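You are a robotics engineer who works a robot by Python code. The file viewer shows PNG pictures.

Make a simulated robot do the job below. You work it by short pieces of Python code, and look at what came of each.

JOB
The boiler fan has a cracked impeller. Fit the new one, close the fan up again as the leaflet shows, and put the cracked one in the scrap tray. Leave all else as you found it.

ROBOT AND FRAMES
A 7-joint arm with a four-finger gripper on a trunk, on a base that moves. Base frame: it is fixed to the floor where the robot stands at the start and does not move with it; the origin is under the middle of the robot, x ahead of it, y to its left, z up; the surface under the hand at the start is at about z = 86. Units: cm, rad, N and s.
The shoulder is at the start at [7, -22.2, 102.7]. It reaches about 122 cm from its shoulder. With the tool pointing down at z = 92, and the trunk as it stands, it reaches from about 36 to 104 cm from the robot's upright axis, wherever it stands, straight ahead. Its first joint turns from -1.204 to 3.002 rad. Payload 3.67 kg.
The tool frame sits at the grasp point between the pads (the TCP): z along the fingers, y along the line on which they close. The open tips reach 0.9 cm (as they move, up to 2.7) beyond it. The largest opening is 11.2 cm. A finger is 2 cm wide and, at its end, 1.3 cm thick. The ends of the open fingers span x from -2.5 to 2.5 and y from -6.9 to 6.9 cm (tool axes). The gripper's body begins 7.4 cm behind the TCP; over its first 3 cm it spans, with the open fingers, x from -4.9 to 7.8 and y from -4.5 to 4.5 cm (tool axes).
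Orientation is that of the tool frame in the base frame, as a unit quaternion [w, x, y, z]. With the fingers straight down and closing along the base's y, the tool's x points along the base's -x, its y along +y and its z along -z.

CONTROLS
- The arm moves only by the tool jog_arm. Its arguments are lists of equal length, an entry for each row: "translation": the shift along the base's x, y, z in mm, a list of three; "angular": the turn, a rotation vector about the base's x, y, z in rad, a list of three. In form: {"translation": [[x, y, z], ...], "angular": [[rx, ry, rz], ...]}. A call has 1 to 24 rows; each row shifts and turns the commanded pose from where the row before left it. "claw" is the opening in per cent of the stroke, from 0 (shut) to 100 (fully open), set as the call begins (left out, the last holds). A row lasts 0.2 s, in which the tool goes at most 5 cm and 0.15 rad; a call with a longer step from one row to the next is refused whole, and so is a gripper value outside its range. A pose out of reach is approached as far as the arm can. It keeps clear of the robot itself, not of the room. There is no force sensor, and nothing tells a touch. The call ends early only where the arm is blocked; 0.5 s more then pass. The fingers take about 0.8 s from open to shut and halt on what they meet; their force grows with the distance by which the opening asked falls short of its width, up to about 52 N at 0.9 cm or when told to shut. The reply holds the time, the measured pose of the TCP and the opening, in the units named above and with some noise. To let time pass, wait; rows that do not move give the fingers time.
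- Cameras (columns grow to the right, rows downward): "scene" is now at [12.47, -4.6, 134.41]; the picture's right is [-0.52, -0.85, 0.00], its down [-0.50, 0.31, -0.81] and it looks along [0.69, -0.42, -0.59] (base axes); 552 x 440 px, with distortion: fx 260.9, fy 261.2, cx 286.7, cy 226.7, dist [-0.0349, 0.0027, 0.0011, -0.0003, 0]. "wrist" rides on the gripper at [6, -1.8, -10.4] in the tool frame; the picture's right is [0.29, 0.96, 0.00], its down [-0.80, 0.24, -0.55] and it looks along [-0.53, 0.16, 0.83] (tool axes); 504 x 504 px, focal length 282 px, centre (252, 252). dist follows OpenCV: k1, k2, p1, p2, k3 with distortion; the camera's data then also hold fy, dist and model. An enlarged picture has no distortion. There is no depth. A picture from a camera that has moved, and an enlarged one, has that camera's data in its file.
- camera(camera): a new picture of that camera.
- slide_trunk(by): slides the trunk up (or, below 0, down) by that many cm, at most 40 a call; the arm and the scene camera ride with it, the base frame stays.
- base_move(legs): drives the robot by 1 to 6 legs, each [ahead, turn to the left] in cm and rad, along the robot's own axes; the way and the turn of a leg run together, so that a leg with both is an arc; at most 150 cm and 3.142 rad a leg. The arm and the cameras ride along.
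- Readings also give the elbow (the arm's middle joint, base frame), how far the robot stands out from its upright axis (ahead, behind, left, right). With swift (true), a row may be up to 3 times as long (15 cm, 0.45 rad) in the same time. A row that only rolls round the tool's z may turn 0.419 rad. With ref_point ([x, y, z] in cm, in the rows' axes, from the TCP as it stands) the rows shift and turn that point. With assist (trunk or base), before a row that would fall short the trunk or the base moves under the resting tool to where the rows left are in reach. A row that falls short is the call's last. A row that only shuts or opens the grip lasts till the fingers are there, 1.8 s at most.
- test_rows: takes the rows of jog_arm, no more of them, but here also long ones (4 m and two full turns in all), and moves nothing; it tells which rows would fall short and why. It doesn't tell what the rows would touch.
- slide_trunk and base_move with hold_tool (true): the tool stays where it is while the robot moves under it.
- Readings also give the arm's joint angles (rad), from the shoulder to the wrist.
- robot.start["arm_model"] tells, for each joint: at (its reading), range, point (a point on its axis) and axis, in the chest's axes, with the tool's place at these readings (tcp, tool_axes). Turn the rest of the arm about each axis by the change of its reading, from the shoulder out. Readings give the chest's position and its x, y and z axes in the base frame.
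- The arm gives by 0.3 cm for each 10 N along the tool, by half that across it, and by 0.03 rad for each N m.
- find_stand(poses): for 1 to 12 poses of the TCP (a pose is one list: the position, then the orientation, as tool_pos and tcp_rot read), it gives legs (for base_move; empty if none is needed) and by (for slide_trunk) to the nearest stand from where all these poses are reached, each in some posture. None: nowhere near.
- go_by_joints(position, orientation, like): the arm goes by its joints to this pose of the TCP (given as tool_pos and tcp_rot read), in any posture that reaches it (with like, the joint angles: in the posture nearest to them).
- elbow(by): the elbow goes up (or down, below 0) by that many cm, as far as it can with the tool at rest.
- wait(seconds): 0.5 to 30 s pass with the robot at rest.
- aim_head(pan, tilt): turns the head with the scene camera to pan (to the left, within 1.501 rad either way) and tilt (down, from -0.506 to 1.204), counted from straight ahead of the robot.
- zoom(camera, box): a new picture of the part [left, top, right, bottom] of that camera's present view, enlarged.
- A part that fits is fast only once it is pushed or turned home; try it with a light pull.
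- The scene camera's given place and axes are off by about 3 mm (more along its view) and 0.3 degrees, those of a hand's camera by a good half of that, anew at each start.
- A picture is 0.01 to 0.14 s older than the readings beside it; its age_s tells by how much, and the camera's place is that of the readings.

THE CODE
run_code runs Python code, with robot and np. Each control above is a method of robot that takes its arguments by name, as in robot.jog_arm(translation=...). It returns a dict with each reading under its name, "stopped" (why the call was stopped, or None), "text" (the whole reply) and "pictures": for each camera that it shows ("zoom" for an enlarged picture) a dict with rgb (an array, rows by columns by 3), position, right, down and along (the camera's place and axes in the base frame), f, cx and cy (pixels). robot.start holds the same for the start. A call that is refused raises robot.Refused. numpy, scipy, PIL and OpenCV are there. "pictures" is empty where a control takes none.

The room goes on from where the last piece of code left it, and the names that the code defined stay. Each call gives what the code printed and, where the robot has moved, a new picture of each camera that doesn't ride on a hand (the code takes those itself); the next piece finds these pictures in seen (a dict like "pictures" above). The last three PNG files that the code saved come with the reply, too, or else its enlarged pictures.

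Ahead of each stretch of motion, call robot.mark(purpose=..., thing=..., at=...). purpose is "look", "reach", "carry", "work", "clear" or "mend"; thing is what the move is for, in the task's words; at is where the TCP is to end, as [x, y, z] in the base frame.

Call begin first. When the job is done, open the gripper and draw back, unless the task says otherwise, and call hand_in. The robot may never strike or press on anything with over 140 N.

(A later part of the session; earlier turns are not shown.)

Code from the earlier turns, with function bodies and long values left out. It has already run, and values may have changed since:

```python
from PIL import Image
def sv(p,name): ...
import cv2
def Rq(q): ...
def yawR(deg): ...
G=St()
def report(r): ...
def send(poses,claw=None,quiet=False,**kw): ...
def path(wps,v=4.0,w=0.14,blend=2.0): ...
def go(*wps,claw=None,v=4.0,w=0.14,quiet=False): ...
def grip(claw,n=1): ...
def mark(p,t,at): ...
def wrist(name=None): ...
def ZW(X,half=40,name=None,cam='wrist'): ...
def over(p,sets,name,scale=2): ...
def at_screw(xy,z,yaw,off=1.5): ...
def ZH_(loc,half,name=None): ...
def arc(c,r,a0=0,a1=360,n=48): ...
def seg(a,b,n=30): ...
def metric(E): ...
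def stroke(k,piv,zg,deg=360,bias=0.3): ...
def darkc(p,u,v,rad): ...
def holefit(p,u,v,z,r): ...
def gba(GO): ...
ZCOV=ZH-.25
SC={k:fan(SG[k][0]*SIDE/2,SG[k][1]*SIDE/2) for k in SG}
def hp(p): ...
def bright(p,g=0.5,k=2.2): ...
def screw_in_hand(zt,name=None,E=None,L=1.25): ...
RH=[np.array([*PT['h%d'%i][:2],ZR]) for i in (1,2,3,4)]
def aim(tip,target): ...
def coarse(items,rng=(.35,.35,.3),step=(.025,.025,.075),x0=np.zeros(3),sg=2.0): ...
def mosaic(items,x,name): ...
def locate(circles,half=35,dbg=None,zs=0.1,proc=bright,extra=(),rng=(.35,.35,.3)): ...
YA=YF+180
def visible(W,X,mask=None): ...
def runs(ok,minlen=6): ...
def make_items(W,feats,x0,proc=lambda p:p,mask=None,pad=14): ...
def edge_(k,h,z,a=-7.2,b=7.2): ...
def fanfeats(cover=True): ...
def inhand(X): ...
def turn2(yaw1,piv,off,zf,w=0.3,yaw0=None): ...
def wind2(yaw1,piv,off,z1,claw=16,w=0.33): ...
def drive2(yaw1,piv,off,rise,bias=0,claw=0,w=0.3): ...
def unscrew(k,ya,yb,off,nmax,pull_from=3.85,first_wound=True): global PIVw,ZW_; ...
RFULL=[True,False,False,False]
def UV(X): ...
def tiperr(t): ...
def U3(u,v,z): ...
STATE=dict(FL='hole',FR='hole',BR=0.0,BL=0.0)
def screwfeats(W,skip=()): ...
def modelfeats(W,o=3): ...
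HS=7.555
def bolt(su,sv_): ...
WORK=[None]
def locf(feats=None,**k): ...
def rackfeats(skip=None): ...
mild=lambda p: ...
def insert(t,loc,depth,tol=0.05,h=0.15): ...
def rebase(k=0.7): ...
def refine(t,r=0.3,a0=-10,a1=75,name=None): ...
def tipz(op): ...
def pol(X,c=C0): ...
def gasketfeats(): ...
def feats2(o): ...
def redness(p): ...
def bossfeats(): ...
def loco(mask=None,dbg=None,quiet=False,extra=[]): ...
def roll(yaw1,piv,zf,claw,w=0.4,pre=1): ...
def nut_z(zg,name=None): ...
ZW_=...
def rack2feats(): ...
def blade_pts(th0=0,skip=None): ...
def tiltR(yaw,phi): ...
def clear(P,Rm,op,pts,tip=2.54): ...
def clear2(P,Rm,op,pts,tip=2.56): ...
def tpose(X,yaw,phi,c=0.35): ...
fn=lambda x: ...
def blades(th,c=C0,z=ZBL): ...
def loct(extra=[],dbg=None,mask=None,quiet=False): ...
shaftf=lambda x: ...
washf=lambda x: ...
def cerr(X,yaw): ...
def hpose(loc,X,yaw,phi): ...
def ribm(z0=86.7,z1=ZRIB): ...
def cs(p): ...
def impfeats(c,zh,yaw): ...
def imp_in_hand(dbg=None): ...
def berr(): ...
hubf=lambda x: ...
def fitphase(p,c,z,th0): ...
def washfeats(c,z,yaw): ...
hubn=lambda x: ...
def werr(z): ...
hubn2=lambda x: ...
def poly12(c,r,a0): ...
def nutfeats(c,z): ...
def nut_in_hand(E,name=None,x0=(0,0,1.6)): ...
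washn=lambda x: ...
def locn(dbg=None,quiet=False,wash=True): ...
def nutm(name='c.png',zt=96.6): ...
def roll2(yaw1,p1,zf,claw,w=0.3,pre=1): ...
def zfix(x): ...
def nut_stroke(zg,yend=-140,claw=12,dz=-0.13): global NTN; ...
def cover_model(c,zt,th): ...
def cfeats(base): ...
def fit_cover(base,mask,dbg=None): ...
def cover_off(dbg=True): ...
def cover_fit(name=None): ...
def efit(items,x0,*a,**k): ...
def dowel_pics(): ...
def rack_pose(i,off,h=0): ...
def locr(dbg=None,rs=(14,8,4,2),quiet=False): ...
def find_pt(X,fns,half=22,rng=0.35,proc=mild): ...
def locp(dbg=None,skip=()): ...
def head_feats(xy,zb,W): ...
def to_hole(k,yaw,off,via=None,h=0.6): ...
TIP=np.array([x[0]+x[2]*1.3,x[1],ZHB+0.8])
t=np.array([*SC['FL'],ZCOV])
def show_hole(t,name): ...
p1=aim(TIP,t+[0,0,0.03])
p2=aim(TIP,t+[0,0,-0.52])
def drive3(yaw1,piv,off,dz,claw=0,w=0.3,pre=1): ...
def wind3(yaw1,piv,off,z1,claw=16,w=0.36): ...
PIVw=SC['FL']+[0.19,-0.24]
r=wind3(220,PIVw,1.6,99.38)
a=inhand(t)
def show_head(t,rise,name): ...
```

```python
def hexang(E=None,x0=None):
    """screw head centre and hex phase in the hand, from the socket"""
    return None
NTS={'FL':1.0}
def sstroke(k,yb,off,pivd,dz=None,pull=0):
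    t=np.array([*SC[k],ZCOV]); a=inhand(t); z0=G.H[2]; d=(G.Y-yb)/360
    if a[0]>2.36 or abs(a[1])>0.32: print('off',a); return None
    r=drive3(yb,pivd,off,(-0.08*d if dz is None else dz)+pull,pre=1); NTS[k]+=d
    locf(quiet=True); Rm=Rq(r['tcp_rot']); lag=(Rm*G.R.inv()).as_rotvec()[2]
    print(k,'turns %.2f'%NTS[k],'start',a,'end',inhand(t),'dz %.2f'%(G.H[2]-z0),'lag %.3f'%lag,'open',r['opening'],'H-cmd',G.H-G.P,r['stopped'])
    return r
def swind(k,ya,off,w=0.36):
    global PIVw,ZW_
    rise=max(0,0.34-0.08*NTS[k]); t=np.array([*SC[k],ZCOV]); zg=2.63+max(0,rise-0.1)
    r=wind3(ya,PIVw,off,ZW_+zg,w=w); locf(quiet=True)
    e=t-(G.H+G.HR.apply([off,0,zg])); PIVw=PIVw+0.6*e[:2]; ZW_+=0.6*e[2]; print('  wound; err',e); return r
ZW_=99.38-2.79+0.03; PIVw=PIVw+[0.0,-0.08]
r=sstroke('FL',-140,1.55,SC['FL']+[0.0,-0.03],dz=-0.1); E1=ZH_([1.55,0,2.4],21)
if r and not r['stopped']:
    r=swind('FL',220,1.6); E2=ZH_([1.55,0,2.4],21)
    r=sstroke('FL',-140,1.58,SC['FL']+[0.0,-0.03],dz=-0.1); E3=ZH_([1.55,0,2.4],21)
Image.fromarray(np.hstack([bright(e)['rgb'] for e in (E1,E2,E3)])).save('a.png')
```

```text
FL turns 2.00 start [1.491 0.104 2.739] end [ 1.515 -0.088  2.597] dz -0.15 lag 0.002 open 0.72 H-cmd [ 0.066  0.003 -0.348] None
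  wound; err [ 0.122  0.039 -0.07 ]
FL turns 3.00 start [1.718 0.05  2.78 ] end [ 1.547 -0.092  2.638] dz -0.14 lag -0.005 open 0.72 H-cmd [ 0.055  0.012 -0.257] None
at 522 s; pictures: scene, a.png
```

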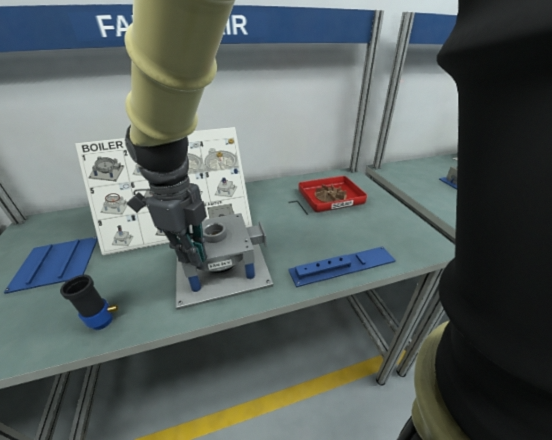

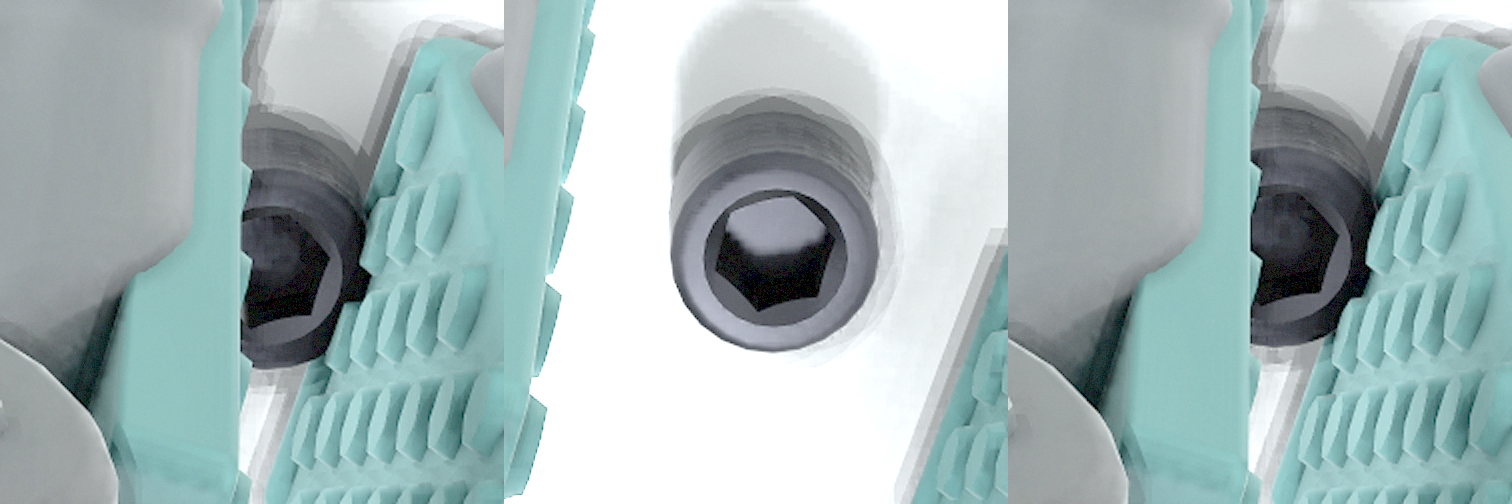

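```python
def swind(k,ya,off,w=0.36,zmin=2.69):
    global PIVw,ZW_
    rise=max(0,0.34-0.08*NTS[k]); t=np.array([*SC[k],ZCOV]); zg=max(zmin,2.63+rise-0.1)
    r=wind3(ya,PIVw,off,ZW_+zg,w=w); locf(quiet=True)
    e=t-(G.H+G.HR.apply([off,0,zg])); PIVw=PIVw+0.5*e[:2]; ZW_+=0.5*e[2]; print('  wound; err',e); return r
r=swind('FL',220,1.6,zmin=2.72); E2=ZH_([1.55,0,2.4],21)
r=sstroke('FL',-140,1.6,SC['FL']+[0.0,-0.03],dz=-0.05); E3=ZH_([1.55,0,2.4],21)
Image.fromarray(np.hstack([bright(e)['rgb'] for e in (E2,E3)])).save('a.png')
```

```text
wound; err [-0.072  0.02  -0.054]
FL turns 4.00 start [ 1.558 -0.062  2.774] end [1.404 0.362 2.895] dz 0.11 lag -0.000 open 0.02 H-cmd [-0.092  0.441 -0.02 ] None
at 532 s; pictures: scene, a.png
```

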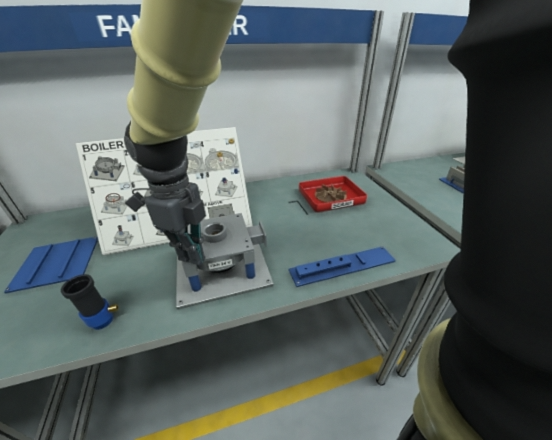

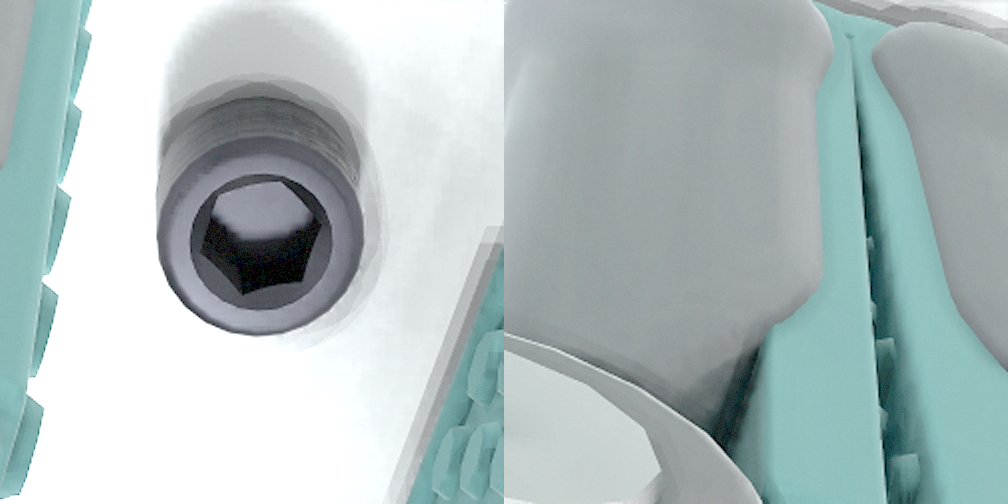

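```python
t=np.array([*SC['FL'],ZCOV])
r=wind3(176,PIVw+[0.03,0.02],1.6,ZW_+2.66); report(r)
locf(); print(inhand(t))
E=show_head(t,0.0,'b.png')
S=ZW(t,10,'a.png',cam='scene')
Sc=cs(S); over(Sc,[arc(t+[0,0,.03],0.405,n=40),arc(t+[0,0,.46],0.405,n=40),edge_('F',HS,ZCOV,3,7.55),edge_('L',HS,ZCOV,-7.55,-3)],'c.png')
```

```text
t 535.9 P [56.16 -7.53 99.3 ] dP [-0.157  0.373  0.089] dR [-0.004  0.     0.012] yaw 176.7 open 1.78 j [2.218, 0.698, 1.248, 2.138, -1.096, -1.422, -1.763] 
locf dt [-0.002  0.213 -0.063] err 0.71 145 hand [56.177 -7.532 99.245] -cmd [-0.141  0.37   0.034] dR [-0.001  0.     0.012]
[1.49  0.126 2.91 ]
at 536 s; pictures: scene, b.png, a.png, c.png
```

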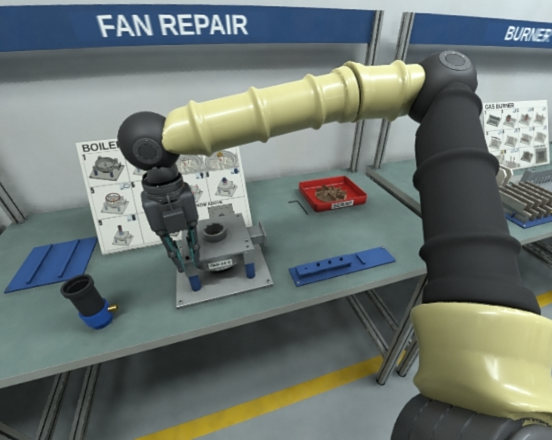

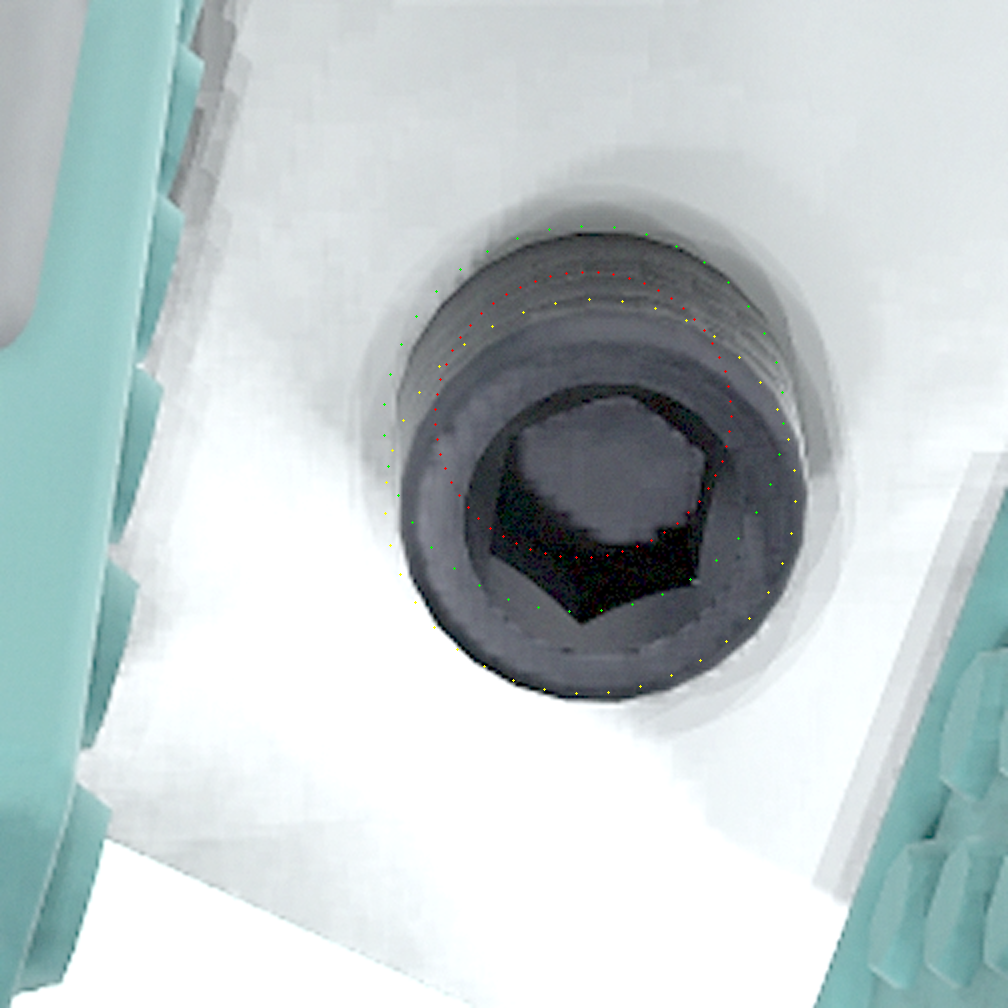

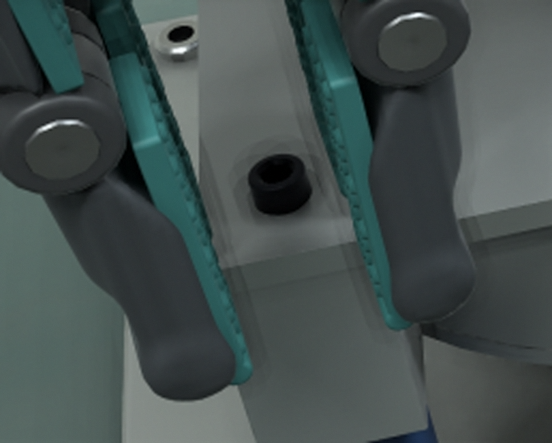

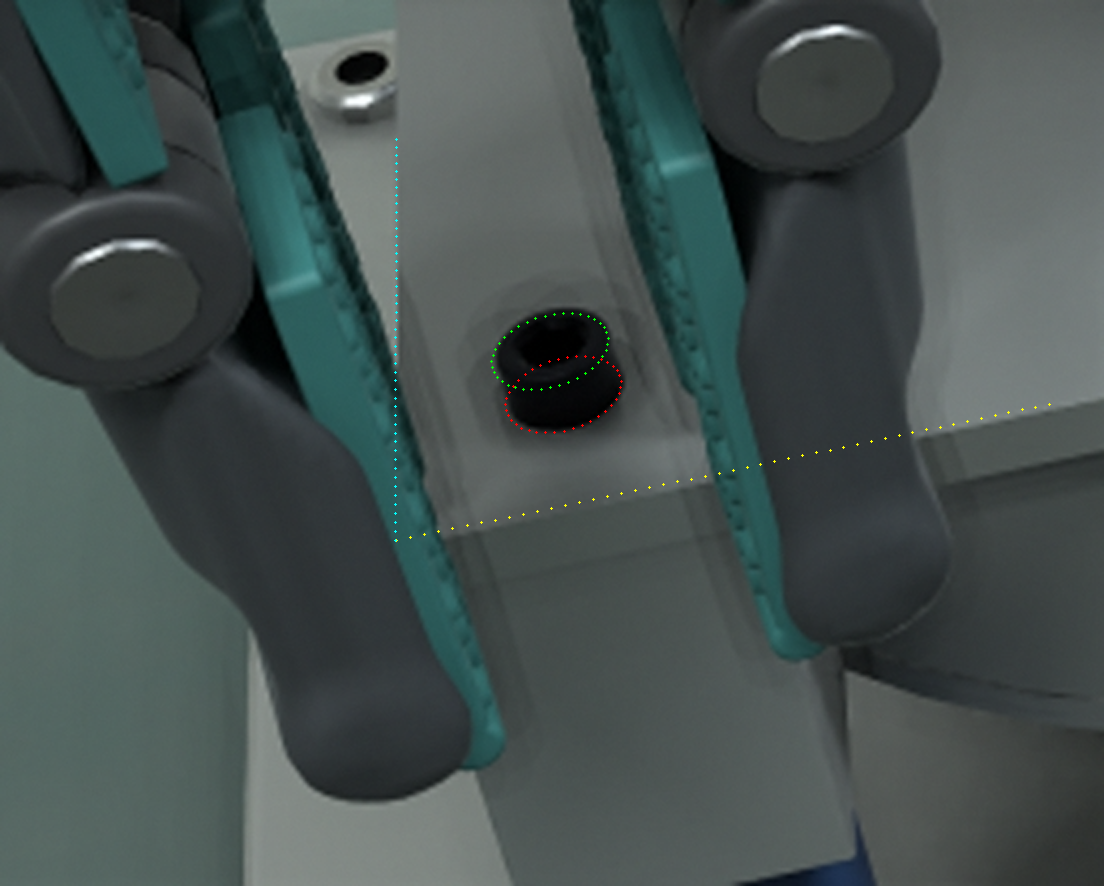

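```python
print(G.last['text'])
def hexfit(E,c0,name=None):
    """centre (hand) and phase (deg, mod 60) of the socket"""
    h=bright(hp(E)); z=c0[2]
    def hx(x):
        V=[np.array([x[0]+0.232*np.cos(np.radians(x[2]*100+60*i)),x[1]+0.232*np.sin(np.radians(x[2]*100+60*i)),z+0.03]) for i in range(7)]
        return [(seg(V[i]*.85+V[i+1]*.15,V[i]*.15+V[i+1]*.85,8),0) for i in range(6)]
    return h,hx
mark('mend','cover screw',[*SC['FL'],98.96])
tg=aim([1.6,0,2.63],t); r=send([(tg,G.R)],16); locf(); print(inhand(t))
E2=ZH_([1.55,0,2.4],21,'a.png')
```

```text
t: 535.9
tool_pos: [56.16, -7.53, 99.3]
tcp_rot: [0.002, 1.0, -0.029, 0.0]
opening: 1.78
joint angles: [2.218, 0.698, 1.248, 2.138, -1.096, -1.422, -1.763]
elbow: [41.37, -52.98, 127.32]
joints allow a turn about the tool's z of: [5.934, -1.396]
trunk travel left (down, up): [-47.5, 36.5]
robot x, y, heading: [0.08, -0.11, -0.004]
stands out: [65.0, 28.0, 30.0, 61.8]
chest position: [0.09, 0.0, 102.7]
chest axes: [[1.0, 0.0, -0.0002], [0.0, 1.0, 0.0004], [0.0002, -0.0004, 1.0]]
head pan, tilt: [-0.552, 0.63]
t 536.6 P [56.01 -7.67 99.12] dP [-0.19   0.352  0.189] dR [-0.002  0.002  0.008] yaw 176.4 open 1.78 j [2.218, 0.7, 1.244, 2.143, -1.1, -1.417, -1.758] 
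locf dt [ 0.114  0.009 -0.026] err 0.46 151 hand [56.114 -7.64  98.929] -cmd [-0.085  0.382 -0.002] dR [-0.002  0.001  0.006]
[1.548 0.006 2.592]
at 537 s; pictures: scene, a.png
```

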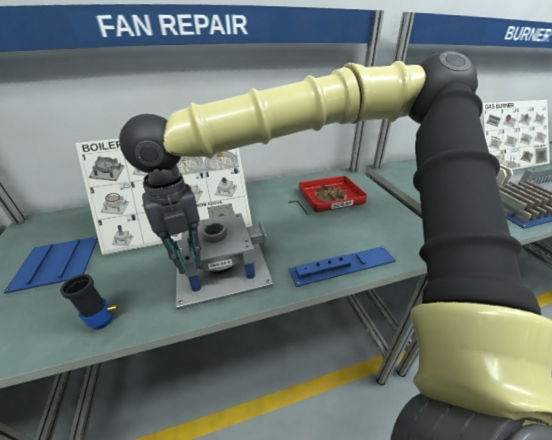

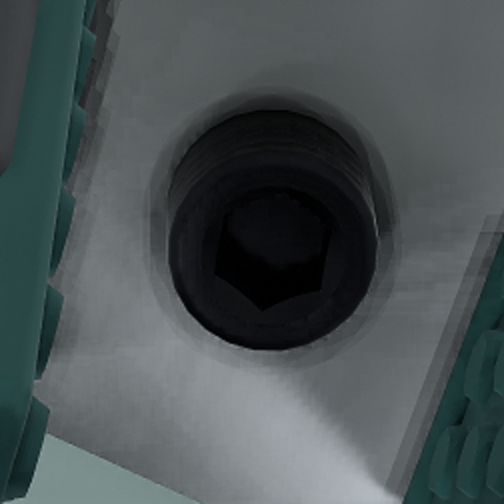

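```python
mark('work','cover screw',[*SC['FL'],98.96])
def hstack(Es,name,crop=(110,90,410,390),k=2):
    ims=[]
    for e in Es:
        im=e['rgb'][crop[1]:crop[3],crop[0]:crop[2]].astype(float)
        im=(255*np.clip(im/max(60,np.percentile(im,35)*3),0,1)**0.6).astype(np.uint8)
        ims.append(cv2.resize(im,None,fx=k,fy=k,interpolation=cv2.INTER_CUBIC))
    Image.fromarray(np.hstack(ims)).save(name)
c0=(G.P+G.R.apply([1.55,0,0]))[:2]
r=sstroke('FL',126,1.55,c0,dz=0.0); E3=ZH_([1.55,0,2.4],21)
hstack([E2,E3],'a.png')
```

```text
FL turns 4.14 start [1.548 0.006 2.592] end [1.613 0.021 2.55 ] dz -0.04 lag 0.013 open 0.71 H-cmd [-0.115  0.433 -0.042] None
at 539 s; pictures: scene, a.png
```

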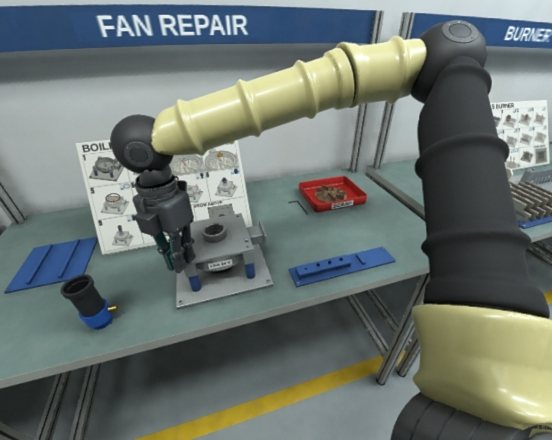

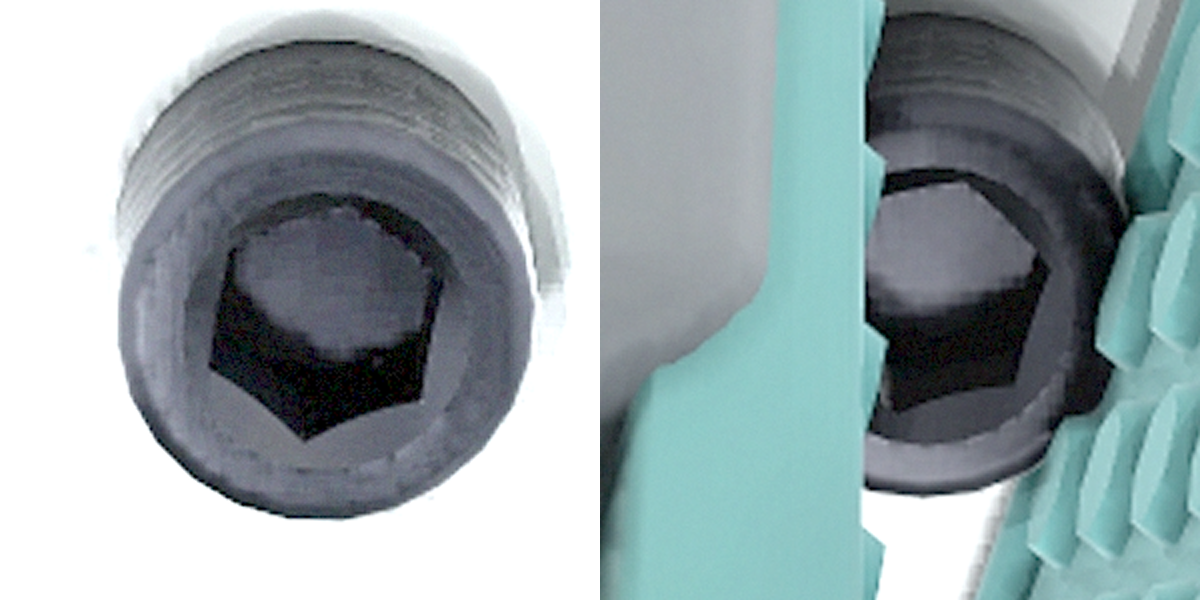

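```python
c0=(G.P+G.R.apply([1.6,0,0]))[:2]
E2=E3
r=sstroke('FL',81,1.6,c0,dz=0.03); E3=ZH_([1.55,0,2.4],21)
hstack([E2,E3],'a.png')
```

```text
FL turns 4.26 start [1.613 0.021 2.55 ] end [1.715 0.132 2.547] dz 0.00 lag 0.007 open 0.71 H-cmd [ 0.012  0.503 -0.068] None
at 540 s; pictures: scene, a.png
```

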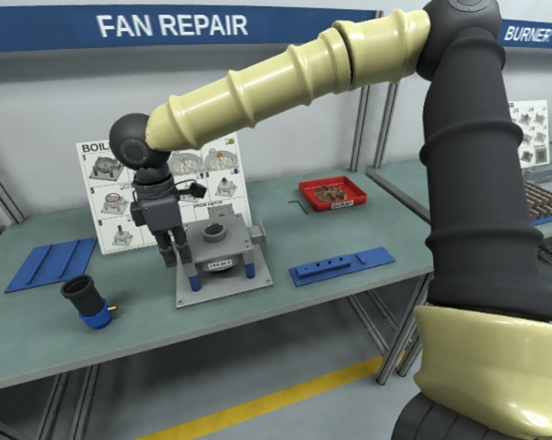

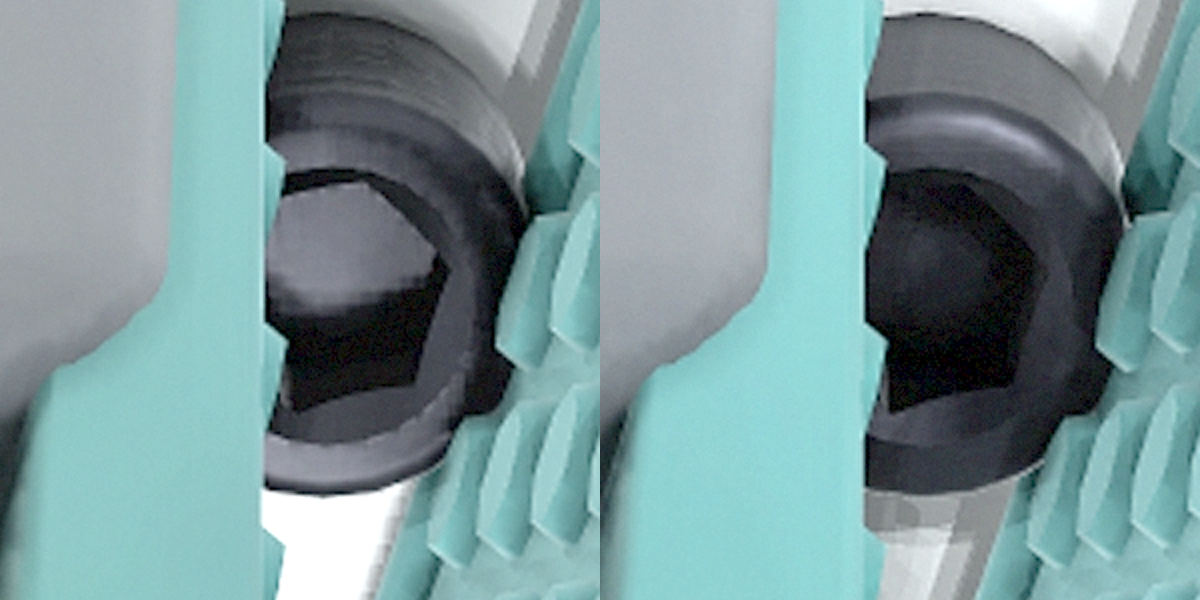

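```python
c0=(G.P+G.R.apply([1.62,0,0]))[:2]
E2=E3
r=sstroke('FL',-24,1.62,c0+[0,0.03],dz=0.02); E3=ZH_([1.55,0,2.4],21)
hstack([E2,E3],'a.png')
```

```text
FL turns 4.56 start [1.715 0.132 2.547] end [ 1.927 -0.073  2.343] dz -0.21 lag 0.008 open 0.81 H-cmd [ 0.187  0.361 -0.296] None
at 542 s; pictures: scene, a.png
```

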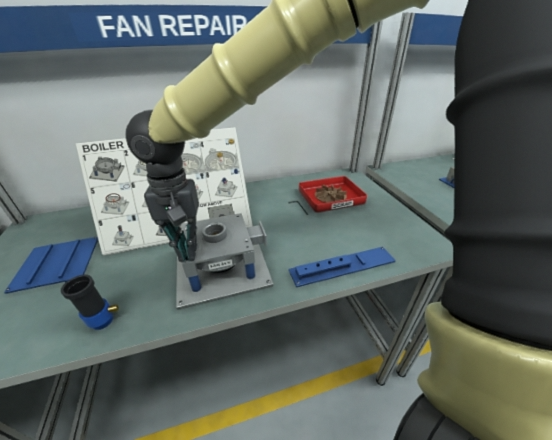

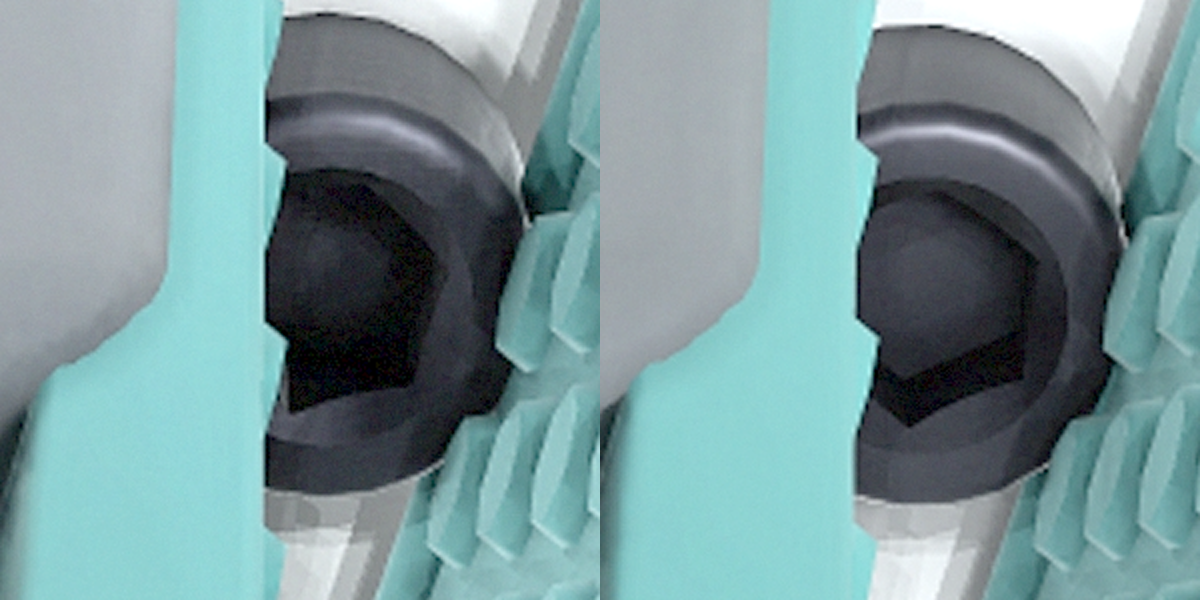

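```python
c0=(G.P+G.R.apply([1.62,0,0]))[:2]
E2=E3
r=sstroke('FL',-44,1.62,c0,dz=0.22); E3=ZH_([1.55,0,2.4],21)
hstack([E2,E3],'a.png'); report(r)
S=ZW(t,10,'b.png',cam='scene')
```

```text
FL turns 4.61 start [ 1.927 -0.073  2.343] end [1.791 0.029 2.469] dz 0.12 lag 0.010 open 0.87 H-cmd [-0.013  0.275 -0.396] None
t 543.1 P [58.66 -8.91 99.04] dP [-0.277  0.376 -0.161] dR [ 0.005 -0.004  0.01 ] yaw -43.4 open 0.87 j [2.724, 0.347, 0.567, 2.094, -0.63, -0.944, 1.6]
at 543 s; pictures: scene, a.png, b.png
```

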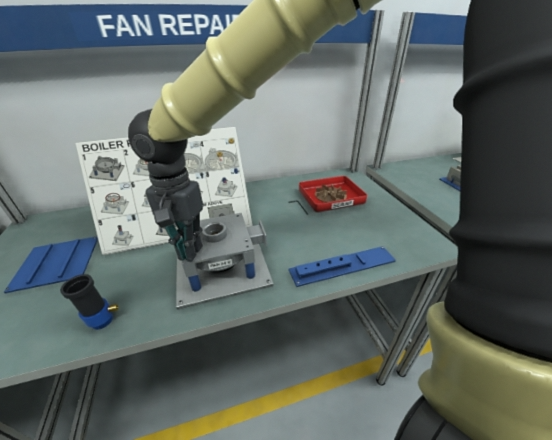

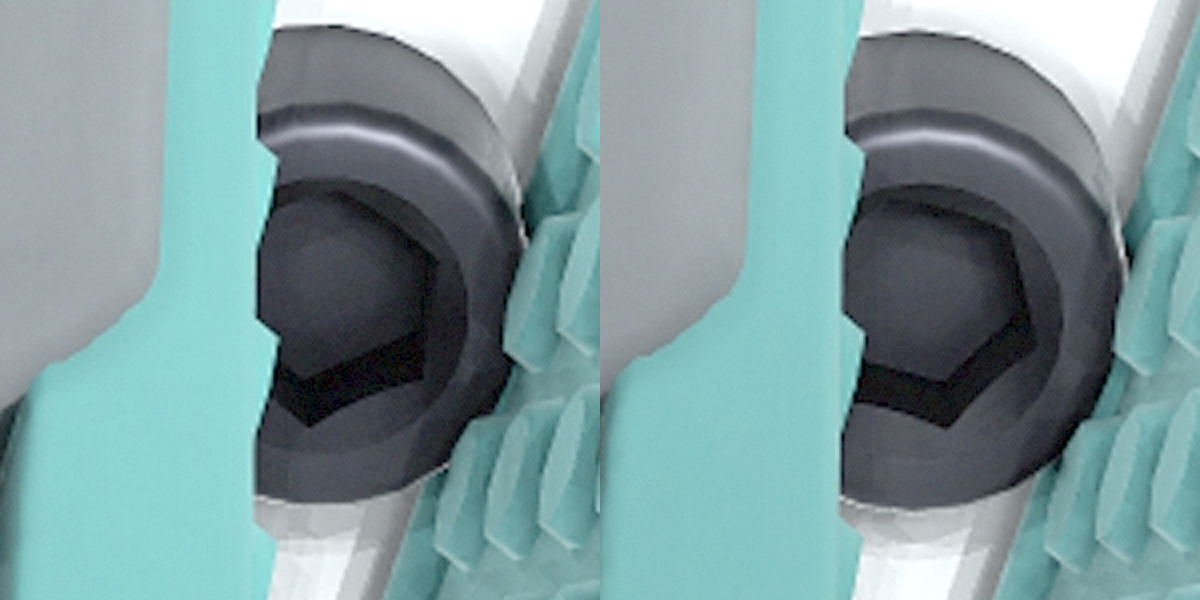

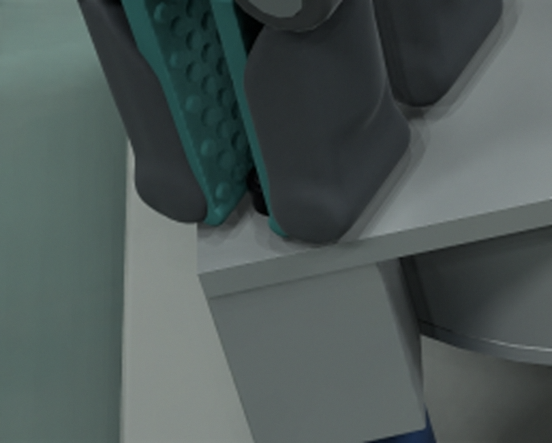

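```python
STATE['FL']=0.0; WORK[0]=None
def to_rack(i,off,via=(),w=0.25):
    p0=G.P.copy(); y0=G.Y
    mark('clear','cover screw',[p0[0],p0[1],102])
    r=send([(p0,G.R),(p0+[0,0,1.0],G.R),(p0+[0,0,2.6],G.R)],16,True)
    pg,Rg=rack_pose(i,off); mark('reach','cover screw',pg)
    pg=pg+[0.2,-0.33,0.1]
    pts=[G.P.copy()]+[np.array(v,float) for v in via]+[pg+[0,0,6.5]]
    s=np.r_[0,np.cumsum([np.linalg.norm(pts[j+1]-pts[j]) for j in range(len(pts)-1)])]; s/=s[-1]
    wps=[]
    for j in range(1,len(pts)):
        for f in (0.5,1):
            u=s[j-1]+f*(s[j]-s[j-1]); wps.append((pts[j-1]+f*(pts[j]-pts[j-1]),yawR(y0+(YA-y0)*u)))
    wps+=[(pg+[0,0,1.1],Rg)]
    ps=path(wps,v=3.5,w=w); r=send(ps,16,**(dict(swift=True) if w>0.149 else {})); G.Y=YA
    locp(); print(inhand(RH[i])); return r
r=to_rack(1,1.6,via=[(50,-24,101.8)])
wrist('w.png');
S=ZW(np.array([*SC['FL'],ZCOV]),10,'b.png',cam='scene')
```

```text
t 548.3 P [ 46.28 -35.02  92.24] dP [-0.22   0.176 -0.035] dR [-0.001  0.006  0.005] yaw 166.9 open 1.78 j [2.552, 1.365, 0.831, 2.403, -1.283, -1.6, -1.943] 
locp [-0.029  0.062  0.149] res [[-0.01, 0.02], [0.03, -0.05], [0.05, 0.0], [-0.0, -0.01]] hand [ 46.231 -34.845  92.263] -cmd [-0.269  0.351 -0.012] read [46.28, -35.02, 92.24]
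[1.688 0.011 3.801]
at 548 s; pictures: scene, w.png, b.png
```

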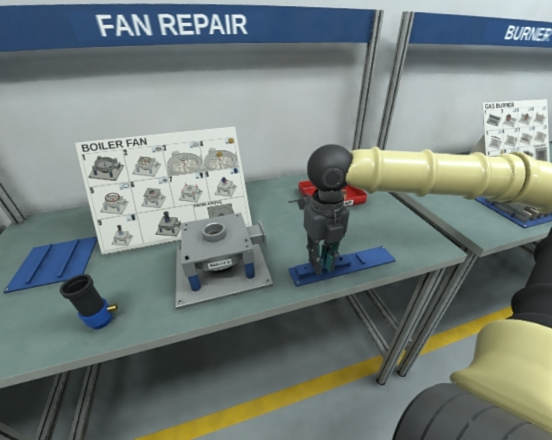

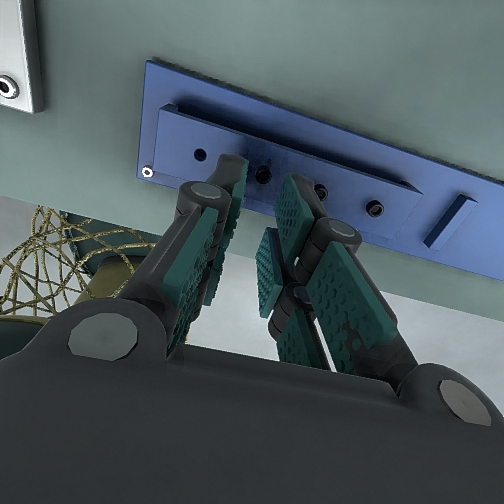

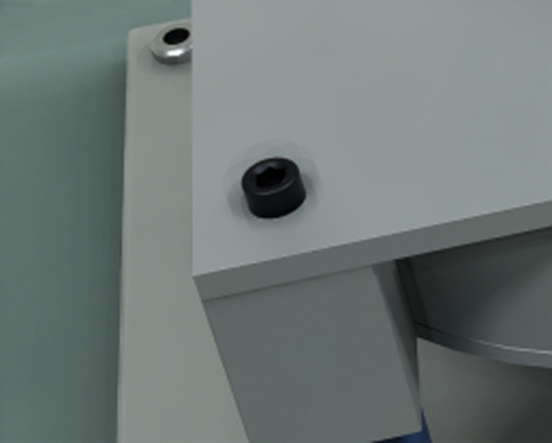

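```python
tg=aim([1.62,0,2.61],RH[1])
r=go((tg+[0,0,.5],None),(tg,None),v=0.6)
locp(); a=inhand(RH[1]); print(a)
sv(bright(ZH_([1.6,0,2.5],30)),'b.png')
```

```text
t 549.2 P [ 46.39 -34.89  91.01] dP [-0.169  0.332 -0.074] dR [0.    0.004 0.005] yaw 166.9 open 1.78 j [2.538, 1.368, 0.817, 2.409, -1.307, -1.583, -1.941] 
locp [-0.054  0.215  0.081] res [[-0.01, 0.02], [0.02, -0.05], [0.04, -0.0], [-0.0, -0.01]] hand [ 46.275 -34.812  91.105] -cmd [-0.285  0.41   0.021] read [46.39, -34.89, 91.01]
[1.648 0.05  2.643]
at 549 s; pictures: scene, b.png
```

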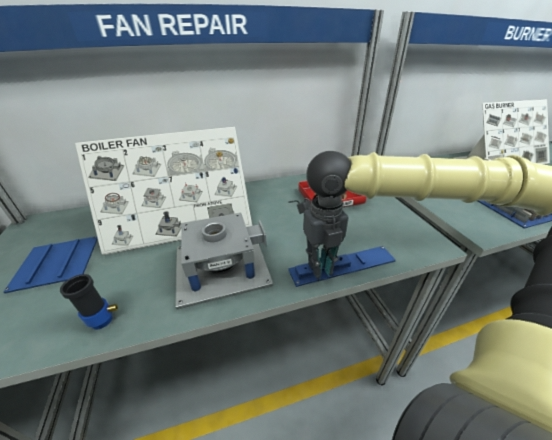

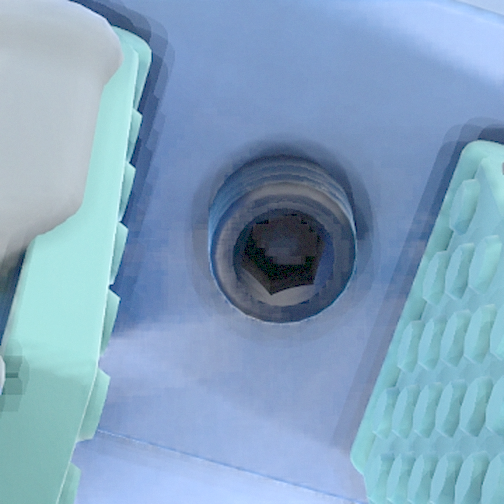

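```python
r=grip(0,1)
locp(); a=inhand(RH[1]); print(a); ZHB=a[2]+0.01
x=screw_in_hand(ZHB-0.5,'a.png',L=1.3)
```

```text
t 549.8 P [ 46.4  -34.94  91.  ] dP [-0.159  0.282 -0.084] dR [0.    0.002 0.007] yaw 167.0 open 0.71 j [2.538, 1.37, 0.817, 2.409, -1.307, -1.585, -1.943] 
locp [0.104 0.201 0.085] res [[-0.01, 0.02], [0.04, -0.02], [0.03, -0.0], [-0.0, -0.01]] hand [ 46.309 -34.831  91.091] -cmd [-0.25   0.391  0.007] read [46.4, -34.94, 91.0]
[1.611 0.039 2.629]
screw in hand [ 1.638 -0.022 -0.006] 0.8096355094497518 52 tip 1.6309330376151059
at 550 s; pictures: scene, a.png
```

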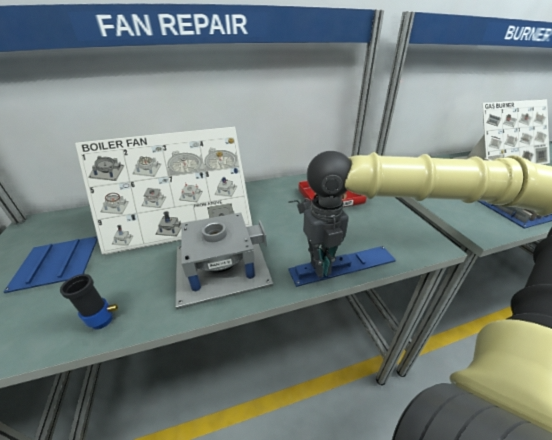

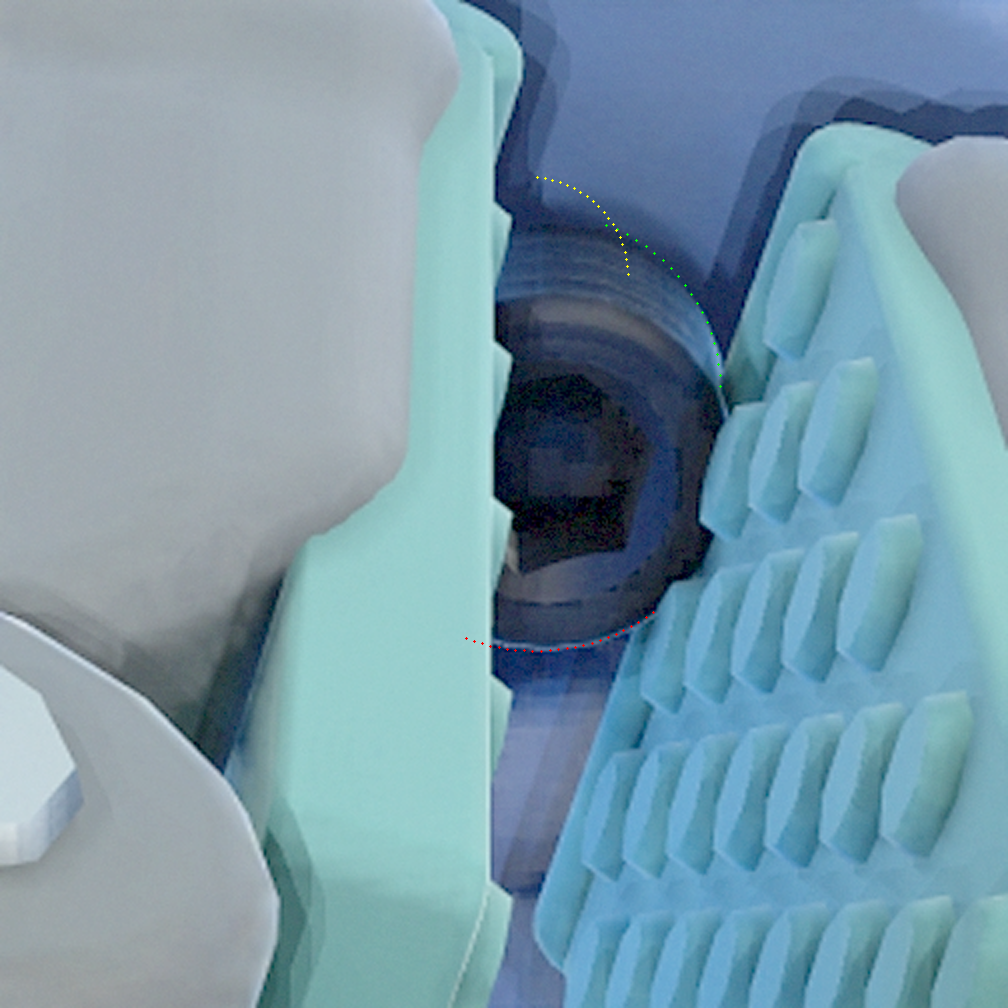

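```python
def to_hole(k,yaw,off,via=None,h=0.55,comp=(0.25,-0.2,0.1)):
    p0=G.P.copy(); pt,Rt=at_screw(SC[k],ZCOV+ZHB+0.8+h,yaw,off)
    mark('carry','cover screw',pt-[0,0,1.0]); pt=pt+comp
    y0=G.Y; wps=[(p0+[0,0,1.6],None)]
    wps+=[(np.r_[p0[:2]*.85+pt[:2]*.15,100.0],yawR(y0+(yaw-y0)*.3))]+[(np.array(p),yawR(y)) for p,y in via or []]+[(pt+[0,0,1.6],Rt),(pt,Rt)]
    ps=[(p0+[0,0,0.4],G.R)]; G_P=G.P; G.P=p0+[0,0,0.4]; ps+=path(wps); G.P=G_P
    r=send(ps); G.Y=yaw; return r
r=to_hole('BR',220,1.63,via=[((58,-29.5,102),205)])
RFULL[1]=False; WORK[0]='BR'; t=np.array([*SC['BR'],ZCOV])
locf(dbg='a.png')
x=screw_in_hand(ZHB-0.5,'b.png',L=1.3)
TIP=np.array([x[0]+x[2]*1.3,x[1],ZHB+0.8]); print(tiperr(t)); show_hole(t,'c.png')
```

```text
t 552.3 P [ 66.16 -24.13 100.51] dP [0.054 0.233 0.086] dR [-0.006 -0.002  0.015] yaw -139.1 open 0.71 j [2.318, 0.878, 1.031, 1.95, -1.133, -1.48, -2.93] 
locf dt [ 0.062  0.073 -0.215] err 0.34 183 hand [ 66.103 -24.198 100.251] -cmd [-0.003  0.164 -0.174] dR [-0.006 -0.003  0.014]
screw in hand [ 1.648 -0.009 -0.006] 0.23021076696099063 46 tip 1.6407594819402
[ 0.245 -0.024  0.474]
at 552 s; pictures: scene, a.png, b.png, c.png
```

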